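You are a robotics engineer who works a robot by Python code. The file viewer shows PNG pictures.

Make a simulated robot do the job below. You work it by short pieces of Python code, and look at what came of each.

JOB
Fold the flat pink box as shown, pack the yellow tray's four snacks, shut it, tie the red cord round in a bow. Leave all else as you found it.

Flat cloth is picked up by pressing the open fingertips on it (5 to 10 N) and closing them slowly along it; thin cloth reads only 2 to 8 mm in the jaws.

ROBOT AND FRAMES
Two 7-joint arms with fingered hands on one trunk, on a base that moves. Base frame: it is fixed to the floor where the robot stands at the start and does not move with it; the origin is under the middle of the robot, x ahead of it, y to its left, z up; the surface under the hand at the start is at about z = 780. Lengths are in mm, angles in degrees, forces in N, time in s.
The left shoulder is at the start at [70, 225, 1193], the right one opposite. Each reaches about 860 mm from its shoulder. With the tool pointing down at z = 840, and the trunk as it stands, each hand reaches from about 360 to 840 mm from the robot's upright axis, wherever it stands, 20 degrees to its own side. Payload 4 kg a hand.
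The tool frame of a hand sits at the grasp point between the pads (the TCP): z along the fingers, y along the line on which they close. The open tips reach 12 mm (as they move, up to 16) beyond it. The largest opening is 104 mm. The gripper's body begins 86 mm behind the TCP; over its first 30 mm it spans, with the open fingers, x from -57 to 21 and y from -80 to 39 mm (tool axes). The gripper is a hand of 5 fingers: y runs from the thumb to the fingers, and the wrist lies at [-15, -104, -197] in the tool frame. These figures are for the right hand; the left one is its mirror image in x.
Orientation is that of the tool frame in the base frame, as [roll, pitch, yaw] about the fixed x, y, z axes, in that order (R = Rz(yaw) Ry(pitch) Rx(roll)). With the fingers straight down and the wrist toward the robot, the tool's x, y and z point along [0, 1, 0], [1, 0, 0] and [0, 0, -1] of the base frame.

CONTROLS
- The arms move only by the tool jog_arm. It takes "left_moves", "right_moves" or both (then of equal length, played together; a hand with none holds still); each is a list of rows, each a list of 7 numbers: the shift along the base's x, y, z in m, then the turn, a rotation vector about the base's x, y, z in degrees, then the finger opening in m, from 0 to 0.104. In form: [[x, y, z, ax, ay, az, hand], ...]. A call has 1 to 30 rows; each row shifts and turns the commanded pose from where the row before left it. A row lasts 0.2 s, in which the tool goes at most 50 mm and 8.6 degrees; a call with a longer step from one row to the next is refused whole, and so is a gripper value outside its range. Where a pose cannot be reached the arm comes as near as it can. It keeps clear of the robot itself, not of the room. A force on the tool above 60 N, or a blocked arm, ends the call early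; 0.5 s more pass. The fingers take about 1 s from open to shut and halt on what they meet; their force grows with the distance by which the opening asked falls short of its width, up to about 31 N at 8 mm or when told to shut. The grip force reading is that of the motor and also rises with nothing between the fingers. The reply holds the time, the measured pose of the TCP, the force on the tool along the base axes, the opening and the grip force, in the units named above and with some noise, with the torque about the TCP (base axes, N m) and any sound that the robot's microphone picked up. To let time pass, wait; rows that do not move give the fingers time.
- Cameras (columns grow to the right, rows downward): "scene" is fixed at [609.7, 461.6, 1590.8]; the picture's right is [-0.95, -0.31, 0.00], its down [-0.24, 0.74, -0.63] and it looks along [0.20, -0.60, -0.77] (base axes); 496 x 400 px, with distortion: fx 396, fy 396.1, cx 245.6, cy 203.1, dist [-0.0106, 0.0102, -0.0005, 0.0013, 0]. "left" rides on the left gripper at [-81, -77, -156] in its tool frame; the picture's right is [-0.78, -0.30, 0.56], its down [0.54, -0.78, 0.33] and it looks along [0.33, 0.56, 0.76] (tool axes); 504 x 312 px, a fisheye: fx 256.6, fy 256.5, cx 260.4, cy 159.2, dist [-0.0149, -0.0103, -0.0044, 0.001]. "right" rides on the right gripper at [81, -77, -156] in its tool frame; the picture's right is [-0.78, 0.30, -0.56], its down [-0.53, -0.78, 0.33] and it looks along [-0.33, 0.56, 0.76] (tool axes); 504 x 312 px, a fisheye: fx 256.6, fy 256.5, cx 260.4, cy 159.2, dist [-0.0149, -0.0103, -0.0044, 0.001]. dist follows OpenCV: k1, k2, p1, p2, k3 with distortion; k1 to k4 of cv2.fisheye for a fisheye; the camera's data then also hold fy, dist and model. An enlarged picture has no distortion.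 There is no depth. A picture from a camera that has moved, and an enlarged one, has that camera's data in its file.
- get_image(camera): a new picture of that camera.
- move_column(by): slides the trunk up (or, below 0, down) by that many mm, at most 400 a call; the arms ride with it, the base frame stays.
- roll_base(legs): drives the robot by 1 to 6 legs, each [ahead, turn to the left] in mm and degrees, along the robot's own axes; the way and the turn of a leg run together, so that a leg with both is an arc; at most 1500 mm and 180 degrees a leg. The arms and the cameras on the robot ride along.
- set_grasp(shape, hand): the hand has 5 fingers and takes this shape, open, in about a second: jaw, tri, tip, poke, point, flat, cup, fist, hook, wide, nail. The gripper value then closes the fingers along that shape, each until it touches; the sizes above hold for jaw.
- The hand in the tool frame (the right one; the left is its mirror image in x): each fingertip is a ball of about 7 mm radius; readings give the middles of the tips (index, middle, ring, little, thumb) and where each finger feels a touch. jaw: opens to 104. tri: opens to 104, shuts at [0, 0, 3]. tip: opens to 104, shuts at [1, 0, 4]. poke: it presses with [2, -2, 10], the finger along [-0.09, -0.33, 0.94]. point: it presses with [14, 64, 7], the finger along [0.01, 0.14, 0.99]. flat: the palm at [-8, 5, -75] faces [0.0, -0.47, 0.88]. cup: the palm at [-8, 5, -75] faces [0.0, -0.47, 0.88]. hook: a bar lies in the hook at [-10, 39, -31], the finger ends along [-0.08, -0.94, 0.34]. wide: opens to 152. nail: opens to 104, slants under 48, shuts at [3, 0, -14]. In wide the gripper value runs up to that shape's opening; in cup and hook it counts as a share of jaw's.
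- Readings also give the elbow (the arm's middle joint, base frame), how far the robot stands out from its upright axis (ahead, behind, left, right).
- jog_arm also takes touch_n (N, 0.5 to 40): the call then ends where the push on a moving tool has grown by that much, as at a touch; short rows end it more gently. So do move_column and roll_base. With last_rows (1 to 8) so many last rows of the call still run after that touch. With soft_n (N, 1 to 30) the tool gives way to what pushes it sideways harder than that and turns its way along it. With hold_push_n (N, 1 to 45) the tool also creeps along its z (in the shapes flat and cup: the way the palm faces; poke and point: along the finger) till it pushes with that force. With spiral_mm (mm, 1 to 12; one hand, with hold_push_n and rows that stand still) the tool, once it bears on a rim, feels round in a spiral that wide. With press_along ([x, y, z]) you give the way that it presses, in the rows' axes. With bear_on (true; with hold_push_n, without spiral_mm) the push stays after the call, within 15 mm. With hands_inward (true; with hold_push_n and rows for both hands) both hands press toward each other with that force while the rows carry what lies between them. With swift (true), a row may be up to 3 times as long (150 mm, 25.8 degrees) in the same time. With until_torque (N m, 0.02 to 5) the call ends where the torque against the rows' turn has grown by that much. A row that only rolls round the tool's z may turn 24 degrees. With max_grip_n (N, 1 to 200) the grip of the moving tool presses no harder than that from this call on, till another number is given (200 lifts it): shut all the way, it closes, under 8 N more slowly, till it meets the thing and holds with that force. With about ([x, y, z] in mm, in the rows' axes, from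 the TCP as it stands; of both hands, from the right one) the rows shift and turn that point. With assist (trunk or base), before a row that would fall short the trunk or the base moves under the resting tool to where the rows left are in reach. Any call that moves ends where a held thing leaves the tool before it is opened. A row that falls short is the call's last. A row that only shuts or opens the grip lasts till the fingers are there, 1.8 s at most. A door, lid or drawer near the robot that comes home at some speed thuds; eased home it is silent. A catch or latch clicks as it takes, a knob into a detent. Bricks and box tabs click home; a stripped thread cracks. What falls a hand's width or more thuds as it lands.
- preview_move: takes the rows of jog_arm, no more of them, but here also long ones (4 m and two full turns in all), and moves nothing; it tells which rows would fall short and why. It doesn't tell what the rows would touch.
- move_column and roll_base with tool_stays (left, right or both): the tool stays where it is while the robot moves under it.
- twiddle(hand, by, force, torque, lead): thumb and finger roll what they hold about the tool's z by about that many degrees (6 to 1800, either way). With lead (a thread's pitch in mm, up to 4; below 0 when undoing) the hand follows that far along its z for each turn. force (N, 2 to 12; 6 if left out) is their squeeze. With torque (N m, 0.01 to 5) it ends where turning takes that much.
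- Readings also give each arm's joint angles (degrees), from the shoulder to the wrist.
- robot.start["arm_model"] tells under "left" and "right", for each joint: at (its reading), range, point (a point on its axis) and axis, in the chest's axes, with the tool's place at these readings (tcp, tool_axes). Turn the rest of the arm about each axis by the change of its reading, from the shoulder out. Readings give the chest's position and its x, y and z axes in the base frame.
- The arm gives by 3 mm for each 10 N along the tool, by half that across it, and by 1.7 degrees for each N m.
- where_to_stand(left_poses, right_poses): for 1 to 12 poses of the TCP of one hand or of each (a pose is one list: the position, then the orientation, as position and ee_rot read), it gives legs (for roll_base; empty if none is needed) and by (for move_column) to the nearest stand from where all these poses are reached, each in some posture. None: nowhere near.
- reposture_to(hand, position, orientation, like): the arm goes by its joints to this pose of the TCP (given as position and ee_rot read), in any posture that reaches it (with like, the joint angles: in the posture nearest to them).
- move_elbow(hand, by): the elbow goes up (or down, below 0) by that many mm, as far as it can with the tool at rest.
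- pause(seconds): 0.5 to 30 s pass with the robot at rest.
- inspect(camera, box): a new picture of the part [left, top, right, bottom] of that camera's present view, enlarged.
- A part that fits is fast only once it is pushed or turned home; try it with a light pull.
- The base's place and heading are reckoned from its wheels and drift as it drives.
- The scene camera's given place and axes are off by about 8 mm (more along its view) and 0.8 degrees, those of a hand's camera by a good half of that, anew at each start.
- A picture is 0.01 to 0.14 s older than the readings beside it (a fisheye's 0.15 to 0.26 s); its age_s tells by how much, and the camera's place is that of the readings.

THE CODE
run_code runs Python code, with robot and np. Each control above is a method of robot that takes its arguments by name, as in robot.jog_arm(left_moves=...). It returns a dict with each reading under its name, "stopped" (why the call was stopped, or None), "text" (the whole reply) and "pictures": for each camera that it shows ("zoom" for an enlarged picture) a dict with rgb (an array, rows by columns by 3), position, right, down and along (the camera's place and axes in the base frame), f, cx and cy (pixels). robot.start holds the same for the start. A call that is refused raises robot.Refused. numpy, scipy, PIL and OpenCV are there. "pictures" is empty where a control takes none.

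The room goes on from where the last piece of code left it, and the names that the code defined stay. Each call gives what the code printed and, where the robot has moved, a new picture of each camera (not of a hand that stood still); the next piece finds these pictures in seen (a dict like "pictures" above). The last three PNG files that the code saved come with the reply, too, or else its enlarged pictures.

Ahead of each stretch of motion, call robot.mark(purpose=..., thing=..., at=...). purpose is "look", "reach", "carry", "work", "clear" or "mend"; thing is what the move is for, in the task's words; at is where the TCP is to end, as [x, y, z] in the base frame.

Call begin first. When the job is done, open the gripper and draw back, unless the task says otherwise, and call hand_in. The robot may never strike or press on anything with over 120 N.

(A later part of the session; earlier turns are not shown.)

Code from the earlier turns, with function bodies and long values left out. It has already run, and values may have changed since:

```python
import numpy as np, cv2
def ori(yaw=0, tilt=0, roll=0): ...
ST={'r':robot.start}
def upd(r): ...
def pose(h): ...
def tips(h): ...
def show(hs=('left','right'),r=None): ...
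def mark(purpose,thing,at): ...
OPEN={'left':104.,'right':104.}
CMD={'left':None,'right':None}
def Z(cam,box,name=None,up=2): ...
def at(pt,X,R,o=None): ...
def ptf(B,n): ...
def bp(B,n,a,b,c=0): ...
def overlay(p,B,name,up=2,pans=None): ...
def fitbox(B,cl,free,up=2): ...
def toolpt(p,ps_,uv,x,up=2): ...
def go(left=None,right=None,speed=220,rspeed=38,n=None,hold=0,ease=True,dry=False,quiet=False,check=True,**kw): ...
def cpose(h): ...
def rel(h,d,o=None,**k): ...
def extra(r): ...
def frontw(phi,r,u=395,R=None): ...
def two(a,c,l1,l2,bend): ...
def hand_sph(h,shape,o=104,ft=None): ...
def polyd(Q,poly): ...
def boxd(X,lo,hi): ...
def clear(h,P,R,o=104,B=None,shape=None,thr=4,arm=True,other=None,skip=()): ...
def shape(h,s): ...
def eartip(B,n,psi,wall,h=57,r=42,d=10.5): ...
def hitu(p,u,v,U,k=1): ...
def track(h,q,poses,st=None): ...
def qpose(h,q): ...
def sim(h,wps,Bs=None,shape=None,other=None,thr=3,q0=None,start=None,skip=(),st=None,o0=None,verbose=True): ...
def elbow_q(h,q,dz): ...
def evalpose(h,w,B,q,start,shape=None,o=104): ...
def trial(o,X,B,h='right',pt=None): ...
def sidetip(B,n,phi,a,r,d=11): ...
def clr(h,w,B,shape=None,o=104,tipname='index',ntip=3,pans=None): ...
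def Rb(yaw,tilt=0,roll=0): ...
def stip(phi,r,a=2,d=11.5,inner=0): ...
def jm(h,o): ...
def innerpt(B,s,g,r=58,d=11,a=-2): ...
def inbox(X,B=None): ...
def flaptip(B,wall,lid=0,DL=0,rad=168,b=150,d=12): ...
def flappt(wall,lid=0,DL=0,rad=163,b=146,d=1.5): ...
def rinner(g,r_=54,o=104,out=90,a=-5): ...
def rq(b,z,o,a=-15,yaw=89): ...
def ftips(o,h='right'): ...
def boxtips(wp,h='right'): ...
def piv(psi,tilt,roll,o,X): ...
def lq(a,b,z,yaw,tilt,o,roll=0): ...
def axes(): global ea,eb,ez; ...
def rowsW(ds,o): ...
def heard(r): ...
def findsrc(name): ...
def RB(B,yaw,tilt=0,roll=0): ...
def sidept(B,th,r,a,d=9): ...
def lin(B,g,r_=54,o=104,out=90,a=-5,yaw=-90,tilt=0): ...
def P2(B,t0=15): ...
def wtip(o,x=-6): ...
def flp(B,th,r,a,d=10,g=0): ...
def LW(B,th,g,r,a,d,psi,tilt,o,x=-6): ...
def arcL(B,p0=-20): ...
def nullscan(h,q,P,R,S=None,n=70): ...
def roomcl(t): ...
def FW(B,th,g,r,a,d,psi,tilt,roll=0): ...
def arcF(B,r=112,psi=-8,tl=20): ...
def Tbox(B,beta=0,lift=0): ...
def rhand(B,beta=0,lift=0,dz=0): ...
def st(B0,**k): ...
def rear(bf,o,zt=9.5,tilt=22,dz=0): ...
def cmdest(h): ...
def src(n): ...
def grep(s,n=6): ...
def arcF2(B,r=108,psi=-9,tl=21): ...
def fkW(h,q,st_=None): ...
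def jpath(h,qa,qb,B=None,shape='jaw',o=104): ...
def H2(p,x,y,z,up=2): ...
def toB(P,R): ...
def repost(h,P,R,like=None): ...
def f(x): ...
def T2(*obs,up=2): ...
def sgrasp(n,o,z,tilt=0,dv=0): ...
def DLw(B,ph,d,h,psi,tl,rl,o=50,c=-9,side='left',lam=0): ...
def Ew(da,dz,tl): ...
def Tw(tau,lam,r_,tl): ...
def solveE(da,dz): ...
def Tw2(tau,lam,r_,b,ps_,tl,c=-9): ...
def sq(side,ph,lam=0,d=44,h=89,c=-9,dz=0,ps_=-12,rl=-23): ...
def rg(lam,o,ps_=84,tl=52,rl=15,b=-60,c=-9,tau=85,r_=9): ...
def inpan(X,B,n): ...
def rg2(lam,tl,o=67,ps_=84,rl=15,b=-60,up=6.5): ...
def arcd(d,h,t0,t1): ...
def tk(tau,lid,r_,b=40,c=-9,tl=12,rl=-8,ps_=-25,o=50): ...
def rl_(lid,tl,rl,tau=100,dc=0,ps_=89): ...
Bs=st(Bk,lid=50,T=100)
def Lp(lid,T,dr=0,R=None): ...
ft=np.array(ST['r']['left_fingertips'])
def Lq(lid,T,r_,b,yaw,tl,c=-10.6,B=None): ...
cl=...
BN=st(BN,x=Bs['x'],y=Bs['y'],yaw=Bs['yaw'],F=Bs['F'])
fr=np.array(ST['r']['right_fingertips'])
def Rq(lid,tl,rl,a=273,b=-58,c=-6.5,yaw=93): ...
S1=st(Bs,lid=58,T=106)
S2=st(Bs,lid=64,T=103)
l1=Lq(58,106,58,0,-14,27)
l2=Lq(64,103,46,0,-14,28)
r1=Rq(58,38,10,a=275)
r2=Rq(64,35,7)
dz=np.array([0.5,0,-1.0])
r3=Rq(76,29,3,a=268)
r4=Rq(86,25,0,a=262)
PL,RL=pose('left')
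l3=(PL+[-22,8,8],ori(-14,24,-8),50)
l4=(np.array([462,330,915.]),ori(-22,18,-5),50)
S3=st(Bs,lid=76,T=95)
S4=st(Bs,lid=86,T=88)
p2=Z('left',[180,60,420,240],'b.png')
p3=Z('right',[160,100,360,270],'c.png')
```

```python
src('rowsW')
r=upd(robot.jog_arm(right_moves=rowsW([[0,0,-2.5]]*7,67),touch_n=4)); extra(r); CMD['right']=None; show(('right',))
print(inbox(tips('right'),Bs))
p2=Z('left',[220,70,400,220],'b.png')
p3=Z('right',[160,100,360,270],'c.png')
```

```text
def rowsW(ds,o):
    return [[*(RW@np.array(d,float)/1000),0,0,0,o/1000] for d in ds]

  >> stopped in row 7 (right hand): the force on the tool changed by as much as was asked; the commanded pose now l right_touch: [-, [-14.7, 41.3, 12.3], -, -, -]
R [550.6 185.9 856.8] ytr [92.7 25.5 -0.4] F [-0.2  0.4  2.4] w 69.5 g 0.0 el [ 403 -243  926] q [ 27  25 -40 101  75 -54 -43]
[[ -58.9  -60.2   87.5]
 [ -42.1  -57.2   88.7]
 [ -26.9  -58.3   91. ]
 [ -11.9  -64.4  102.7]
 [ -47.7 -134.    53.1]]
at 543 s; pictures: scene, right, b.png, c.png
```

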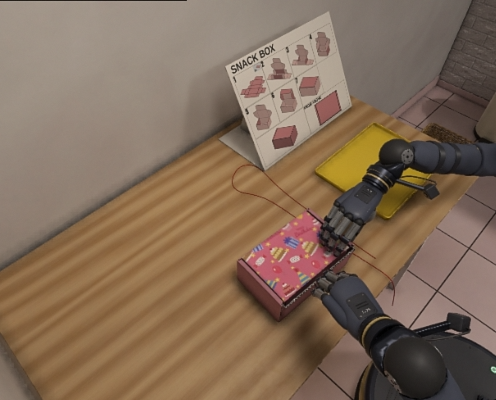

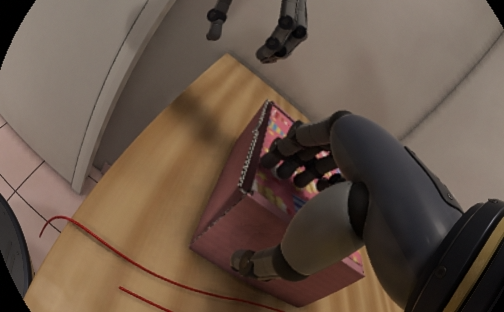

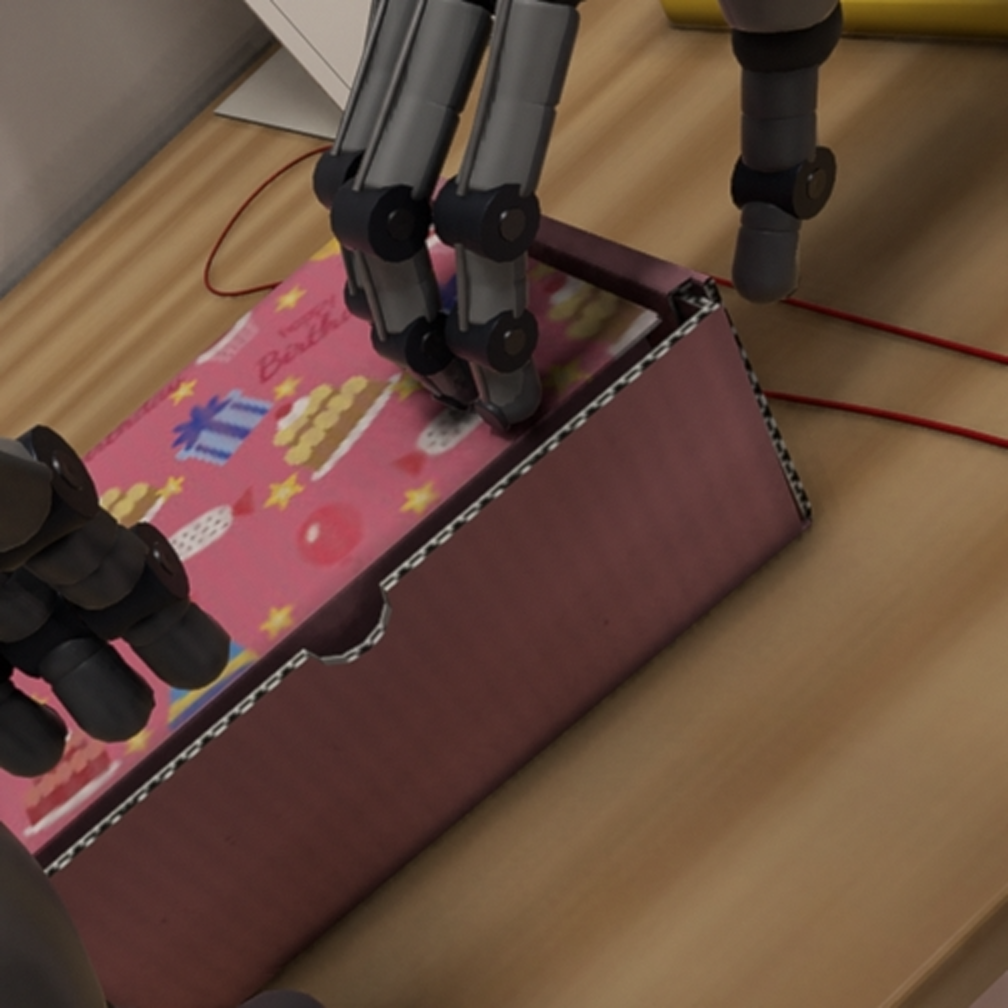

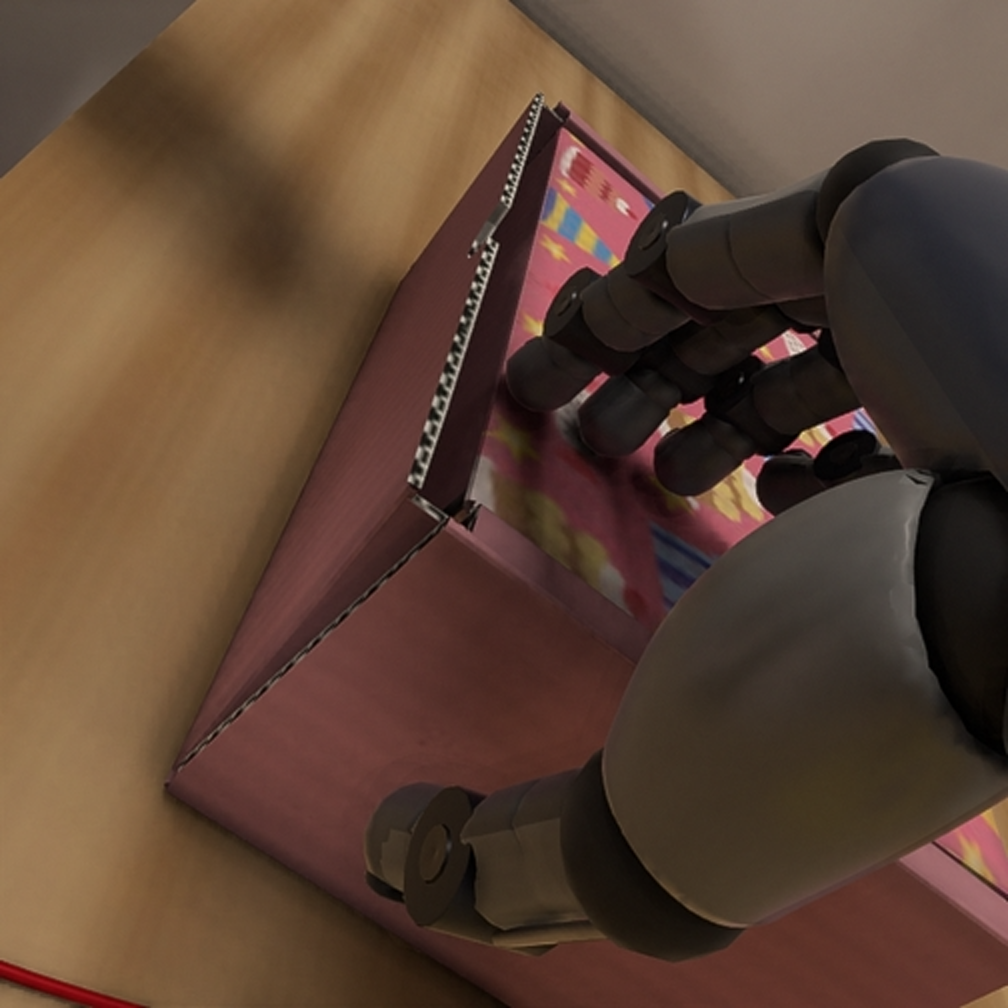

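```python
src('shape'); src('plan'); src('hand_sph')
PR,RR=pose('right')
wa=(PR+[0,-4,45],ori(92,20,0),67); wb=(np.array([548,108,915.]),ori(90,5,0),80)
Bc=st(Bs,lid=90,T=88)
sim('right',[wa,wb],Bc)
mark('reach','red cord, right end',wb[0])
r=go(right=[wa,wb],speed=130); shape('right','tip'); show()
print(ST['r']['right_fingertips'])
p2=Z('left',[220,40,480,230],'b.png')
p1=Z('scene',[215,140,415,330],'a.png')
```

```text
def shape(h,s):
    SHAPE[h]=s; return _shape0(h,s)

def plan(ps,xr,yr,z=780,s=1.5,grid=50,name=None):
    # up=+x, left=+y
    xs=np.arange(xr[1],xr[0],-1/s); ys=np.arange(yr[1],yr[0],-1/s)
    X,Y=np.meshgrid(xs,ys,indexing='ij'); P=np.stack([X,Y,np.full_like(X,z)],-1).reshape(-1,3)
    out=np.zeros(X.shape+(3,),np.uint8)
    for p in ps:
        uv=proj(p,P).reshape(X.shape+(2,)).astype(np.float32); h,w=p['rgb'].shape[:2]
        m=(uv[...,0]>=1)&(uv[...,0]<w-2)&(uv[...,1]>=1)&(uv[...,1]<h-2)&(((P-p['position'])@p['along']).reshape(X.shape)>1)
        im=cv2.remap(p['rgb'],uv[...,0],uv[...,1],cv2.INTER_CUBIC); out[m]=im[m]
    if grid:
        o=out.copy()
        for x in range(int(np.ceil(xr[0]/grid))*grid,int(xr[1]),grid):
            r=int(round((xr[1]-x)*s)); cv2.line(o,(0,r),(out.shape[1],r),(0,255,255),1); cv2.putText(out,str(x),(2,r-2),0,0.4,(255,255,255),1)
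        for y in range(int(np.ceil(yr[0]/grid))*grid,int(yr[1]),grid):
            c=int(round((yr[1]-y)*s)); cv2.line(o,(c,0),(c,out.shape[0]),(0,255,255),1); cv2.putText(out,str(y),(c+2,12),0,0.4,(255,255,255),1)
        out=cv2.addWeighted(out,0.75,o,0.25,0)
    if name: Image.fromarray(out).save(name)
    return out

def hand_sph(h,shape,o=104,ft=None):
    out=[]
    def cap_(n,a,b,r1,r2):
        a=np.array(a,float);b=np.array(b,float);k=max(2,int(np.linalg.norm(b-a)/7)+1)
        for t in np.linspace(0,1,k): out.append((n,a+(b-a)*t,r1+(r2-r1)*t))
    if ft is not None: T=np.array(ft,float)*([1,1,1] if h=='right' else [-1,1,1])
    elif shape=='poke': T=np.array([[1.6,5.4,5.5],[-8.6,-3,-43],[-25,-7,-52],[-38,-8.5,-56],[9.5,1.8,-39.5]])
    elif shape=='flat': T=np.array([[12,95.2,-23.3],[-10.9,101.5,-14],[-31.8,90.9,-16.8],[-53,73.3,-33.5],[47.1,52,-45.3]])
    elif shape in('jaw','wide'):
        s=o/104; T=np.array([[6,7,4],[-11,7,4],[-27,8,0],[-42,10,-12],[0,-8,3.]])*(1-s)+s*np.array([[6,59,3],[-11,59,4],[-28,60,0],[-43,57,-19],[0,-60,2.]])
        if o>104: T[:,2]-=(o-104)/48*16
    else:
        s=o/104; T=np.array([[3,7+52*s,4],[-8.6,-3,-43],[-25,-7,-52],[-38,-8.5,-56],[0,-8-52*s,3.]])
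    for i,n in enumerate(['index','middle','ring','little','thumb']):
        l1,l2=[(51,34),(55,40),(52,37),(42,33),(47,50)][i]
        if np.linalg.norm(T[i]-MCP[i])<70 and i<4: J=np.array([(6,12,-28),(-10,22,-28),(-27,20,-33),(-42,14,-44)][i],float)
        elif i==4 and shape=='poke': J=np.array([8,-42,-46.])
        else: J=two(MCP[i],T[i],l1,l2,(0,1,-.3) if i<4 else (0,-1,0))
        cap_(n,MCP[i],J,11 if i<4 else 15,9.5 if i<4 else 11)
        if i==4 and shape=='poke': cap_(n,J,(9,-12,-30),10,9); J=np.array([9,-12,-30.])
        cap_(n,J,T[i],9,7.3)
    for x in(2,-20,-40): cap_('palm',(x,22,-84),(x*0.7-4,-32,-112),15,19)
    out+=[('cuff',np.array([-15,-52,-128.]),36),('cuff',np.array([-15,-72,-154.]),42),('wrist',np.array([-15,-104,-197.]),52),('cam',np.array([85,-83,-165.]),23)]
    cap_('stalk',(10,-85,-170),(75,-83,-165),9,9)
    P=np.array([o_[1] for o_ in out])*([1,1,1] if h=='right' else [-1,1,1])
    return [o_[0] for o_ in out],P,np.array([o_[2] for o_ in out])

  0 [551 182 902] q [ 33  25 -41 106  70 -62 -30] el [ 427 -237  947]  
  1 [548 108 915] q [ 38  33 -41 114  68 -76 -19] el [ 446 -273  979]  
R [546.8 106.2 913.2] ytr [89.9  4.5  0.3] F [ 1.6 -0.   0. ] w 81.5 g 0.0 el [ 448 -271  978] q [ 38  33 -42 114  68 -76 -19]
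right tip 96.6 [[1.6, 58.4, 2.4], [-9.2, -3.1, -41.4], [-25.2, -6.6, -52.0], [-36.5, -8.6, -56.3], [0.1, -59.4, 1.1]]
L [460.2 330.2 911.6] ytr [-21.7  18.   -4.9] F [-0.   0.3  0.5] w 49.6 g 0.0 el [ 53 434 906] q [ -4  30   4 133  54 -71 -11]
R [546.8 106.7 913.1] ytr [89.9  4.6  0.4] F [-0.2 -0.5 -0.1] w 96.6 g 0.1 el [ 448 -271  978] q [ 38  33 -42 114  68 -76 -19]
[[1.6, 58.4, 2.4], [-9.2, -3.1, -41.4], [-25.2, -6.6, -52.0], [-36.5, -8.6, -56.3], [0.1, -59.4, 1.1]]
at 546 s; pictures: scene, right, b.png, a.png
```

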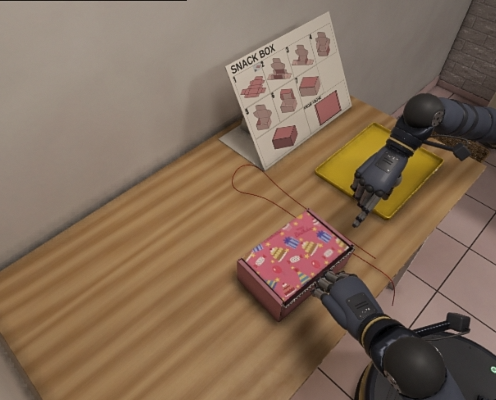

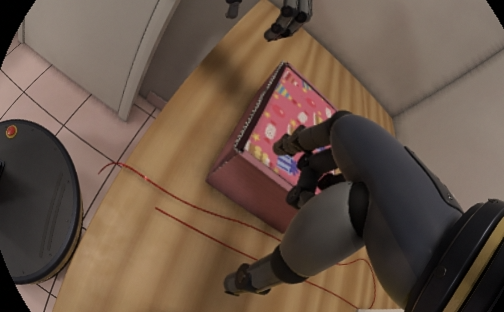

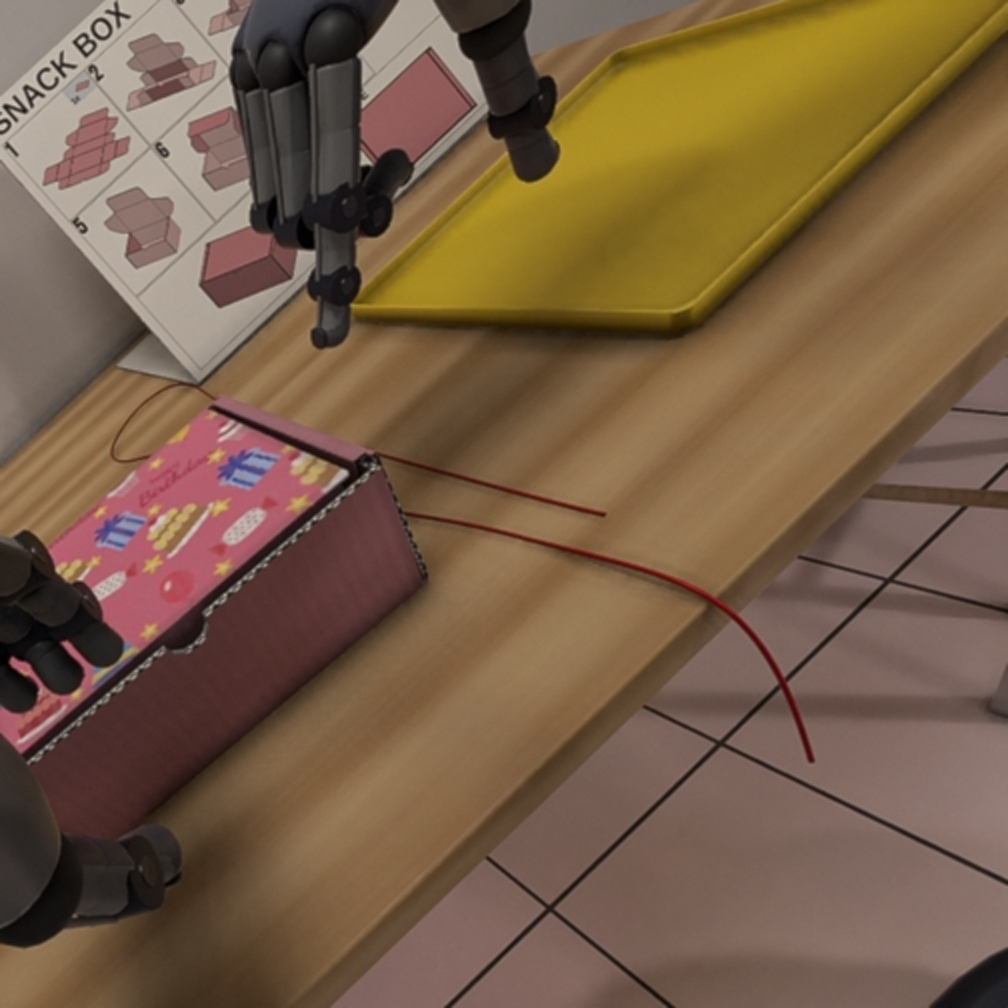

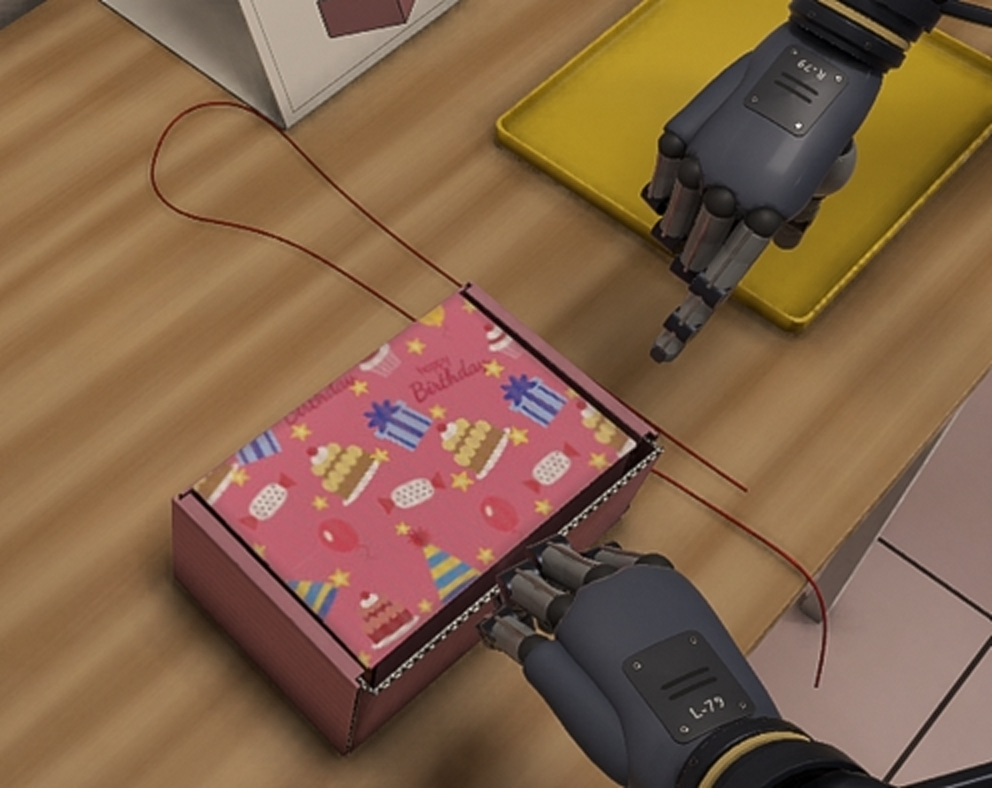

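```python
p3=Z('right',[90,150,260,280],'c.png')
p4=Z('right',[145,190,205,250],'b.png')
print(p4['f'],p4['position'])
print(H2(p2,605,514,781.3),H2(p1,746,490,781.3),H2(p2,400,458,781.3),H2(p1,660,428,781.3))
print(T2((p2,812,762),(p1,817,687)))
```

```text
1741.5 [ 466.0381529   19.7871727 1057.6677312]
[490.98319631 112.07575869 781.3       ] [492.24568146 113.28842383 781.3       ] [610.50224333 113.24185556 781.3       ] [551.73613555 113.54458175 781.3       ]
(array([402.162522  , 134.37033484, 692.10850505]), [np.float64(0.08975747451857215), np.float64(0.08975747451864552)])
at 546 s; pictures: c.png, b.png
```

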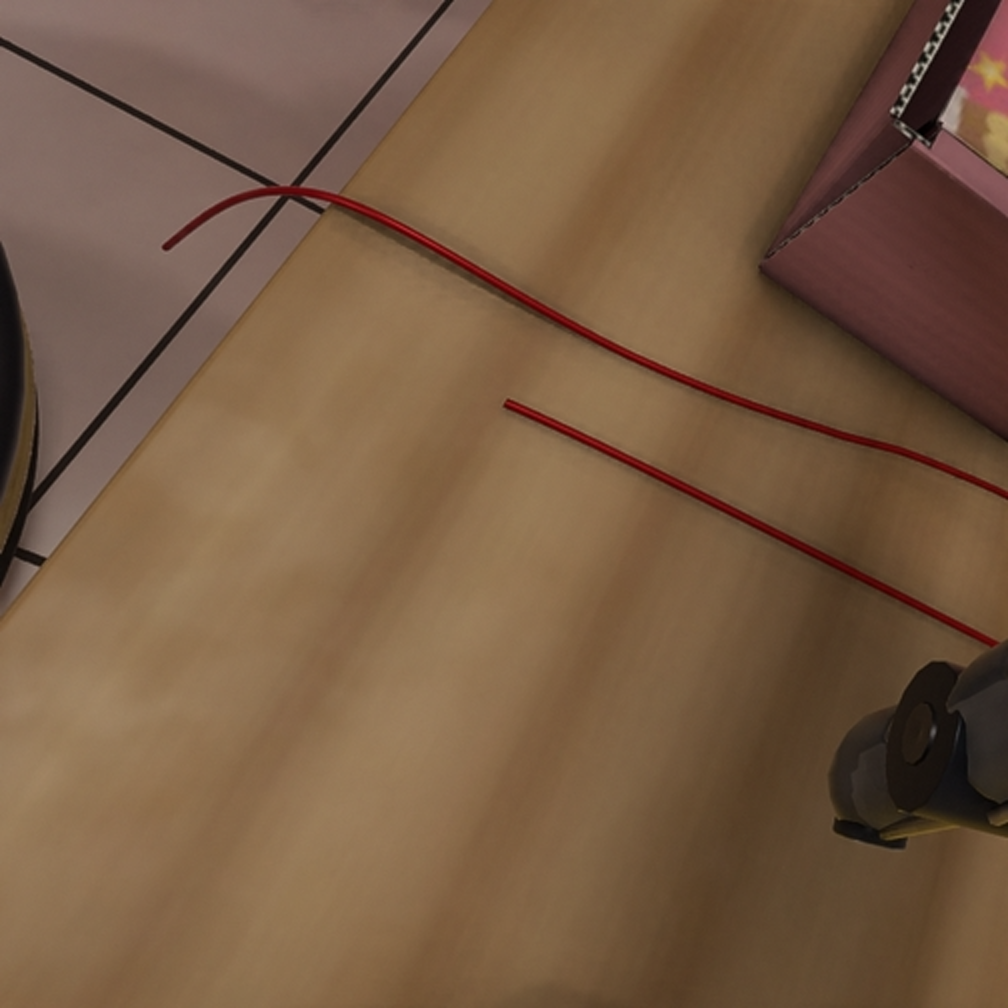

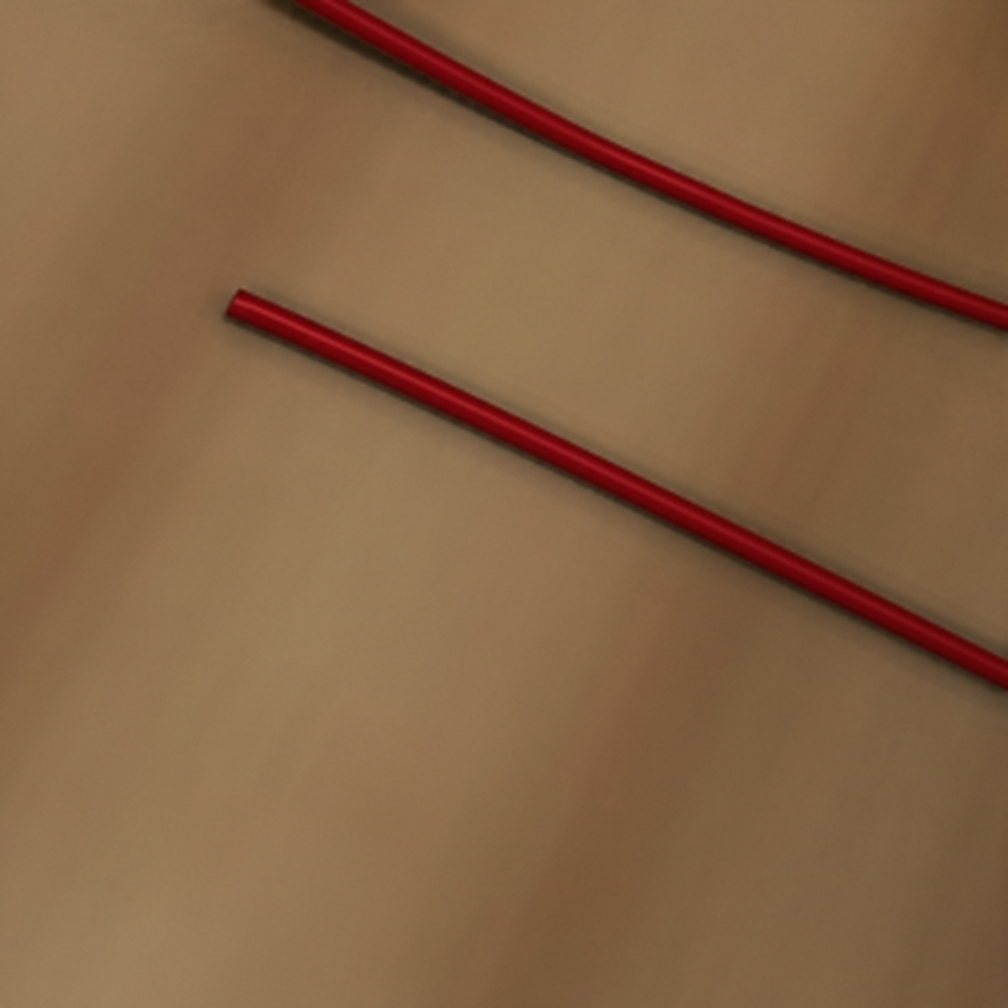

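```python
print(H2(p3,505,403,781.3),H2(p3,800,545,781.3),H2(p3,990,640,781.3),H2(p3,800,420,781.3))
w=(np.array([548,113,799.]),ori(90,0,0),16)
sim('right',[w],Bc)
mark('reach','red cord, right end',w[0])
r=go(right=[w],speed=130); print(ST['r']['right_fingertips'])
p3=Z('right',[215,165,305,245],'c.png')
```

```text
[492.63716671 113.56516791 781.3       ] [573.56076965 115.62918235 781.3       ] [635.85292451 116.35127469 781.3       ] [560.59090409 145.1752624  781.3       ]
  0 [548 113 799] q [ 32  30 -48 103  59 -68 -27] el [ 420 -263  950]  
R [549.3 116.4 801. ] ytr [90.1  0.2 -0.1] F [ 0.3  0.5 -0.1] w 20.1 g 3.9 el [ 422 -263  950] q [ 32  30 -49 103  59 -68 -26]
[[0.1, 16.3, 3.8], [-8.8, -3.3, -47.9], [-24.8, -7.1, -56.0], [-36.0, -7.9, -61.7], [-0.2, -18.4, 2.3]]
at 548 s; pictures: scene, right, c.png
```

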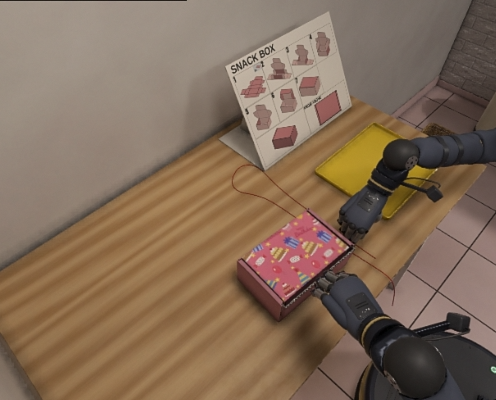

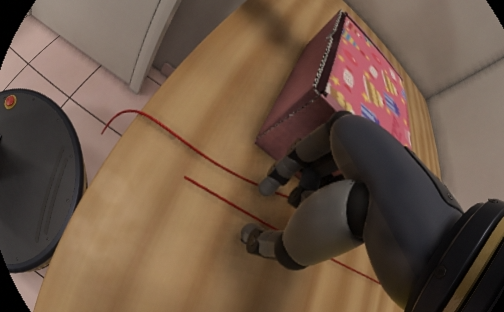

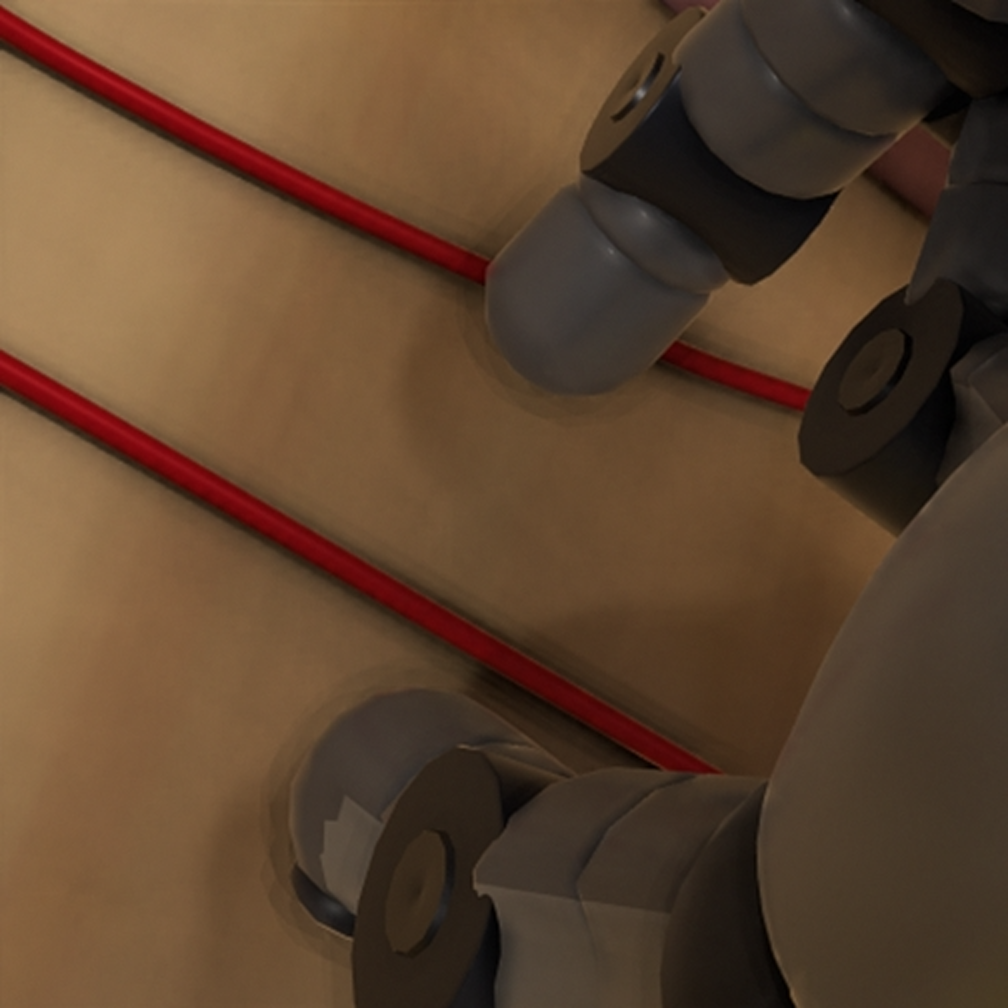

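```python
r=upd(robot.jog_arm(right_moves=rowsW([[0,-0.5,-4],[0,-0.5,-3],[0,0,-2.5],[0,0,-2],[0,0,-2],[0,0,-2]],16),touch_n=2)); extra(r); show(('right',))
rows=[[0,0,0,0,0,0,o/1000] for o in (16,16,13,10,7,4,0,0,0)]
r=upd(robot.jog_arm(right_moves=rows,hold_push_n=6,max_grip_n=20)); extra(r); show(('right',)); OPEN['right']=0; CMD['right']=None
print(ST['r']['right_fingertips'])
p3=Z('right',[225,175,305,245],'c.png')
```

```text
>> stopped in row 5 (right hand): the force on the tool changed by as much as was asked; the commanded pose now l right_touch: [[2.7, 15.6, 11.9], -, -, -, -]
R [549.  115.  792.7] ytr [90.1  0.3 -0.1] F [-0.4 -0.2  0.8] w 16.3 g 0.1 el [ 421 -265  950] q [ 31  30 -49 102  59 -66 -28]
  >>  Lmean [-0.16  0.05  0.02] | Rmean [-0.3  -0.8   5.69]
R [548.7 113.7 791.9] ytr [90.   0.1  0.1] F [-1.3 -1.9  7.8] w 0.0 g 20.3 el [ 421 -265  950] q [ 31  30 -49 102  59 -67 -27]
[[1.4, 4.3, 4.4], [-8.4, -3.7, -49.1], [-24.7, -6.9, -56.9], [-36.3, -7.5, -62.8], [0.0, -4.5, 3.8]]
at 552 s; pictures: scene, right, c.png
```

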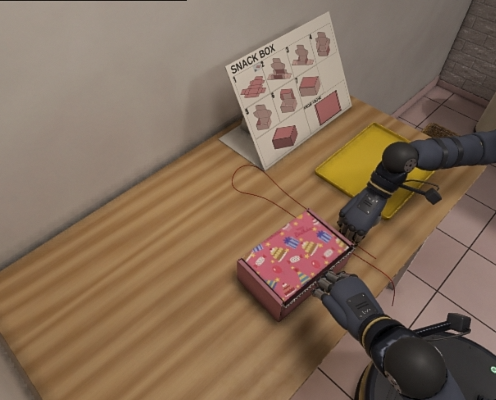

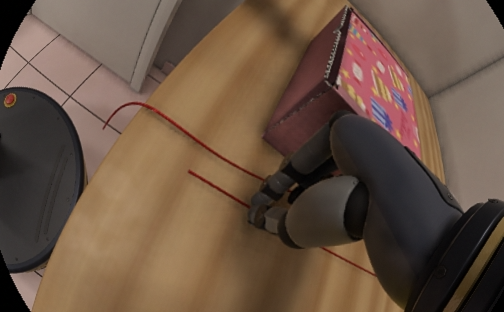

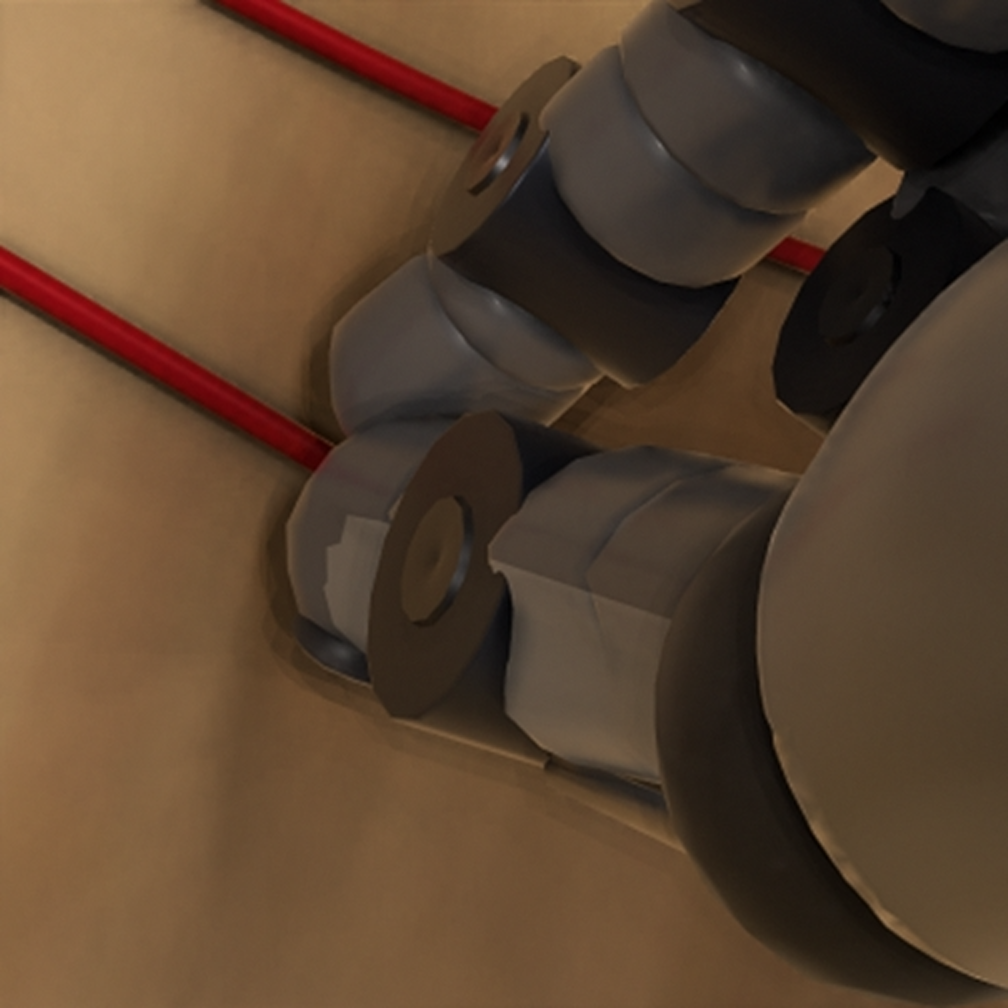

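```python
mark('carry','red cord, right end',[560,100,840])
r=upd(robot.jog_arm(right_moves=rowsW([[0,0,5],[0,0,8],[2,-2,12],[4,-5,14],[4,-5,12]],0))); extra(r); show(('right',))
print(ST['r']['right_fingertips'])
p3=Z('right',[170,140,310,260],'c.png')
p2=Z('left',[280,60,440,180],'b.png')
```

```text
>> stopped in row 3 (right hand): the held thing left the tool; the commanded pose is now the measured one 
R [549.4 113.2 793.6] ytr [90.   0.   0.2] F [0.5 0.4 0. ] w 0.0 g 20.5 el [ 423 -264  950] q [ 32  30 -49 102  60 -67 -27]
[[1.4, 4.3, 4.4], [-9.3, -3.1, -58.3], [-25.0, -6.2, -63.5], [-37.0, -5.8, -68.6], [-3.3, -2.5, 1.3]]
at 553 s; pictures: scene, right, c.png, b.png
```

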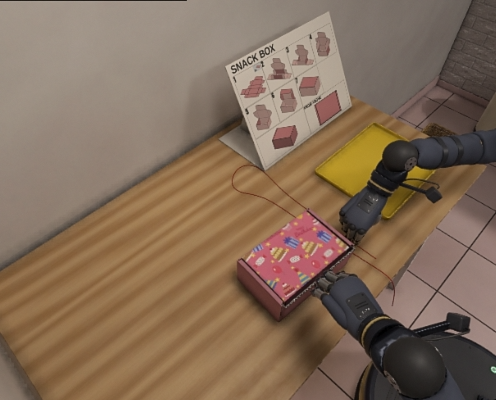

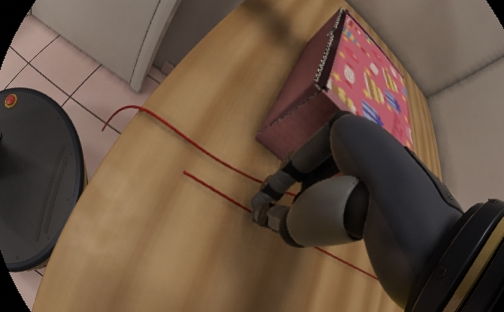

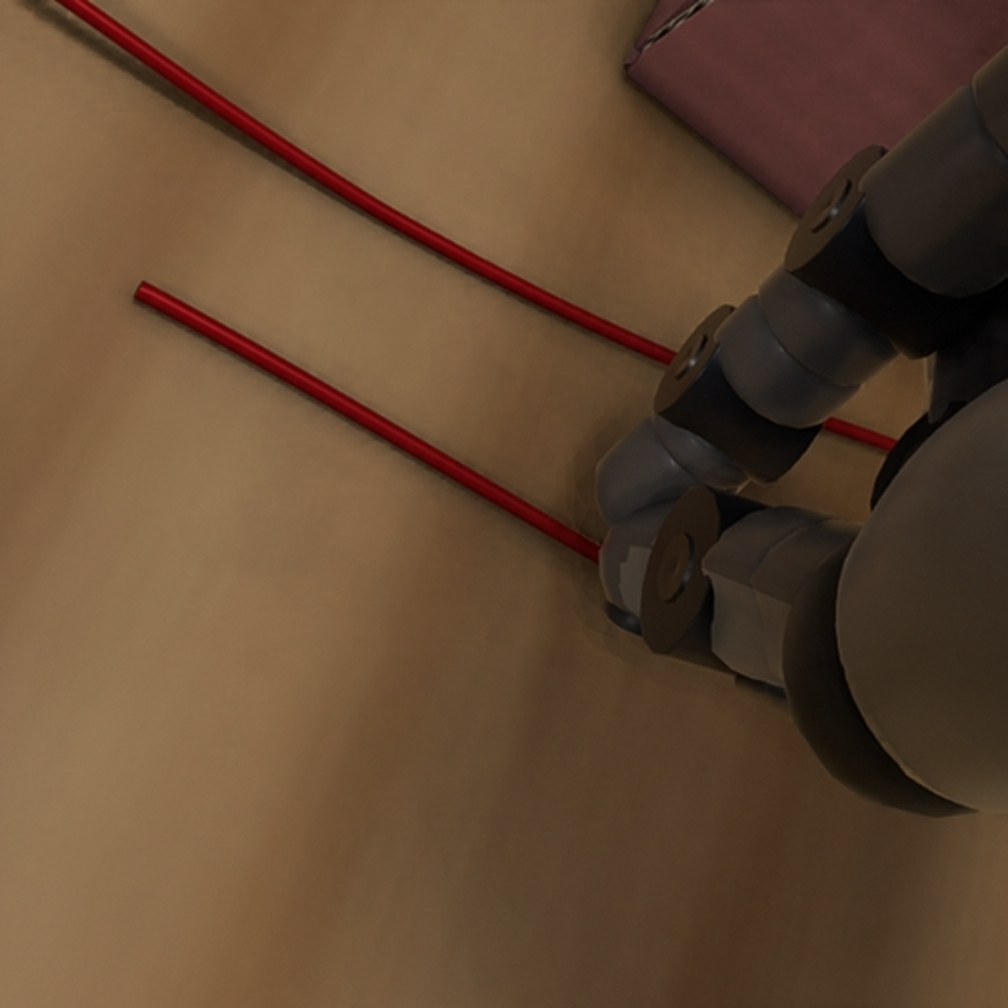

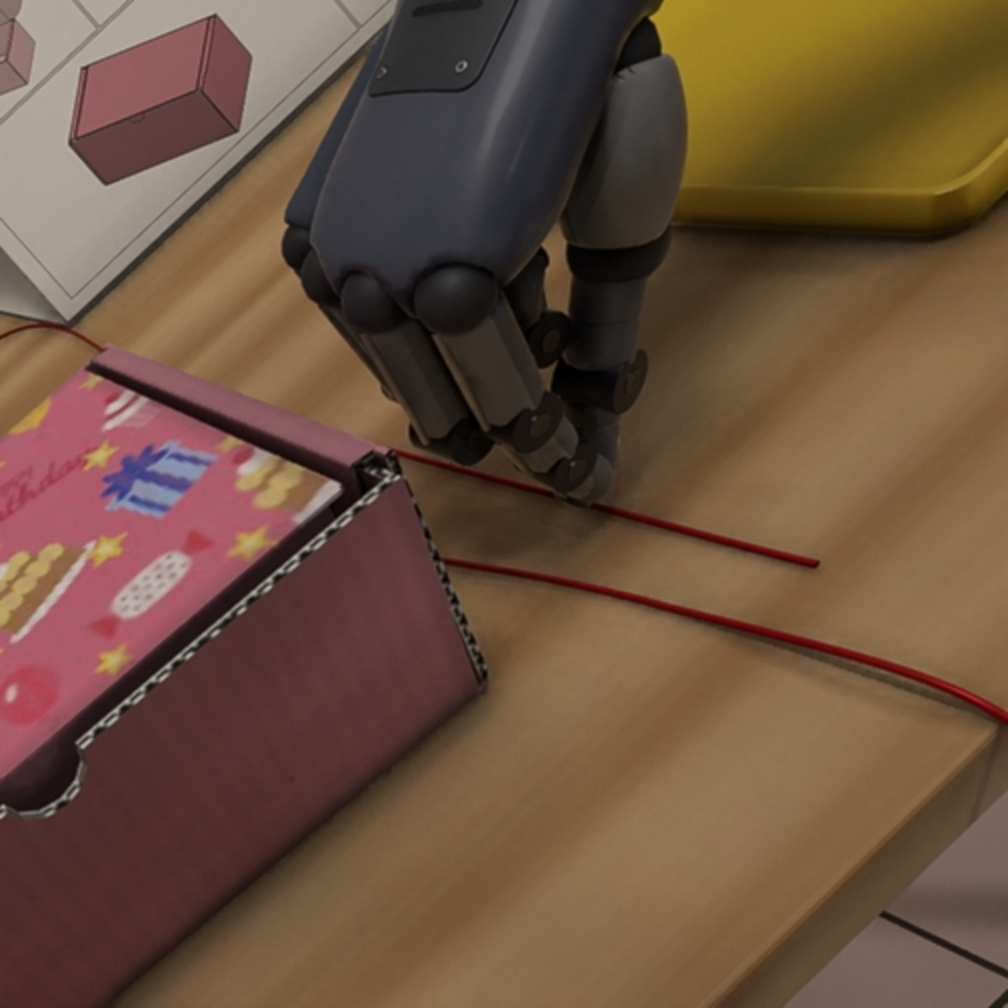

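```python
r=upd(robot.jog_arm(right_moves=rowsW([[0,0,4],[0,0,5]],0))); extra(r); show(('right',))
print(ST['r']['right_fingertips'])
p2=Z('left',[340,95,400,140],'b.png')
```

```text
R [550.2 113.8 802.2] ytr [89.9  0.   0.1] F [0.6 0.4 0. ] w 0.0 g 19.5 el [ 425 -262  950] q [ 32  30 -49 103  60 -68 -26]
[[1.4, 4.3, 4.4], [-8.9, -1.9, -59.3], [-25.1, -5.3, -66.0], [-36.5, -4.0, -69.7], [-3.3, -2.5, 1.3]]
at 554 s; pictures: scene, right, b.png
```

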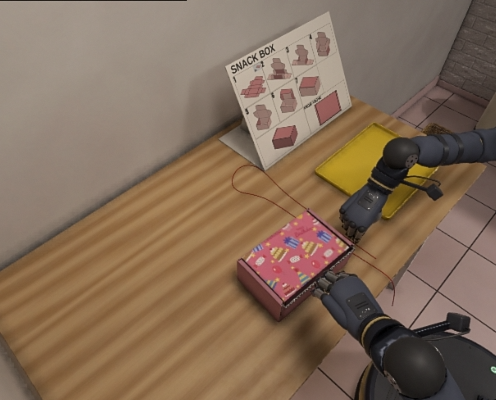

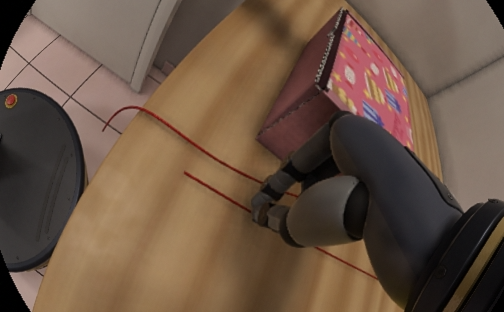

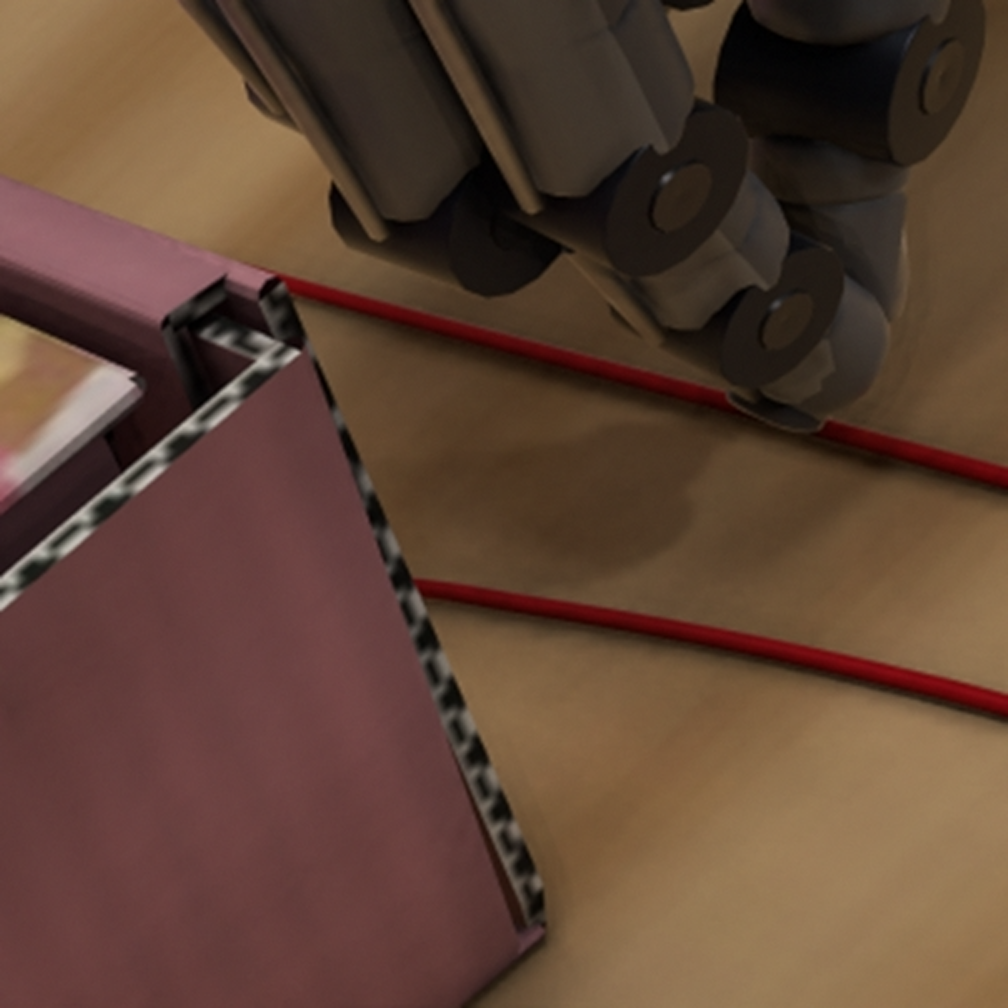

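```python
CMD['right']=None
mark('mend','red cord, right end',[445,100,792])
r=go(right=[(np.array([583,114,798.]),ori(90,1.5,0),14)],speed=80,hold=1)
p3=Z('right',[215,165,305,245],'c.png')
r=upd(robot.jog_arm(right_moves=rowsW([[0,0,-2.5],[0,0,-2],[0,0,-2],[0,0,-2],[0,0,-2]],14),touch_n=2)); extra(r)
rows=[[0,0,0,0,0,0,o/1000] for o in (11,7,4,0,0)]
r=upd(robot.jog_arm(right_moves=rows,hold_push_n=6,max_grip_n=8)); extra(r); show(('right',)); OPEN['right']=0; CMD['right']=None
print(ST['r']['right_fingertips'])
r=upd(robot.jog_arm(right_moves=rowsW([[-5,-0.5,0],[-10,-1,0],[-12,-1,0],[-12,-1,0]],0),hold_push_n=6)); extra(r); show(('right',))
print(ST['r']['right_fingertips'])
p2=Z('left',[300,70,480,220],'b.png')
```

```text
R [581.4 114.1 800.2] ytr [90.1  1.4  0.2] F [0.3 0.1 0.2] w 10.2 g 0.1 el [ 433 -254  955] q [ 34  29 -47  97  64 -67 -32]
  >> stopped in row 5 (right hand): the force on the tool changed by as much as was asked; the commanded pose now l right_touch: [-, -, -, -, [4.8, -17.7, 11.9]]
  >> stopped in row 5 (right hand): the held thing left the tool; the commanded pose is now the measured one Lmean [ 0.21 -0.04  0.08] | Rmean [-0.17 -1.22  4.8 ]
R [581.9 113.5 791.5] ytr [90.1  1.3  0.2] F [-1.4 -1.6  1. ] w 4.6 g 7.4 el [ 432 -256  954] q [ 34  29 -48  96  64 -66 -33]
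[[1.7, 2.5, 2.2], [-9.6, -2.1, -57.5], [-24.9, -4.5, -65.5], [-36.4, -5.0, -71.0], [-0.2, -6.4, 1.8]]
R [544.3 109.9 791.8] ytr [90.   1.5 -0.2] F [1.6 0.8 6.9] w 0.0 g 8.6 el [ 415 -270  947] q [ 30  31 -48 104  60 -65 -28]
[[1.0, 3.7, 4.4], [-8.9, -3.5, -51.4], [-24.5, -7.5, -59.9], [-35.0, -7.0, -66.5], [-1.4, -6.0, 2.4]]
at 561 s; pictures: scene, right, c.png, b.png
```

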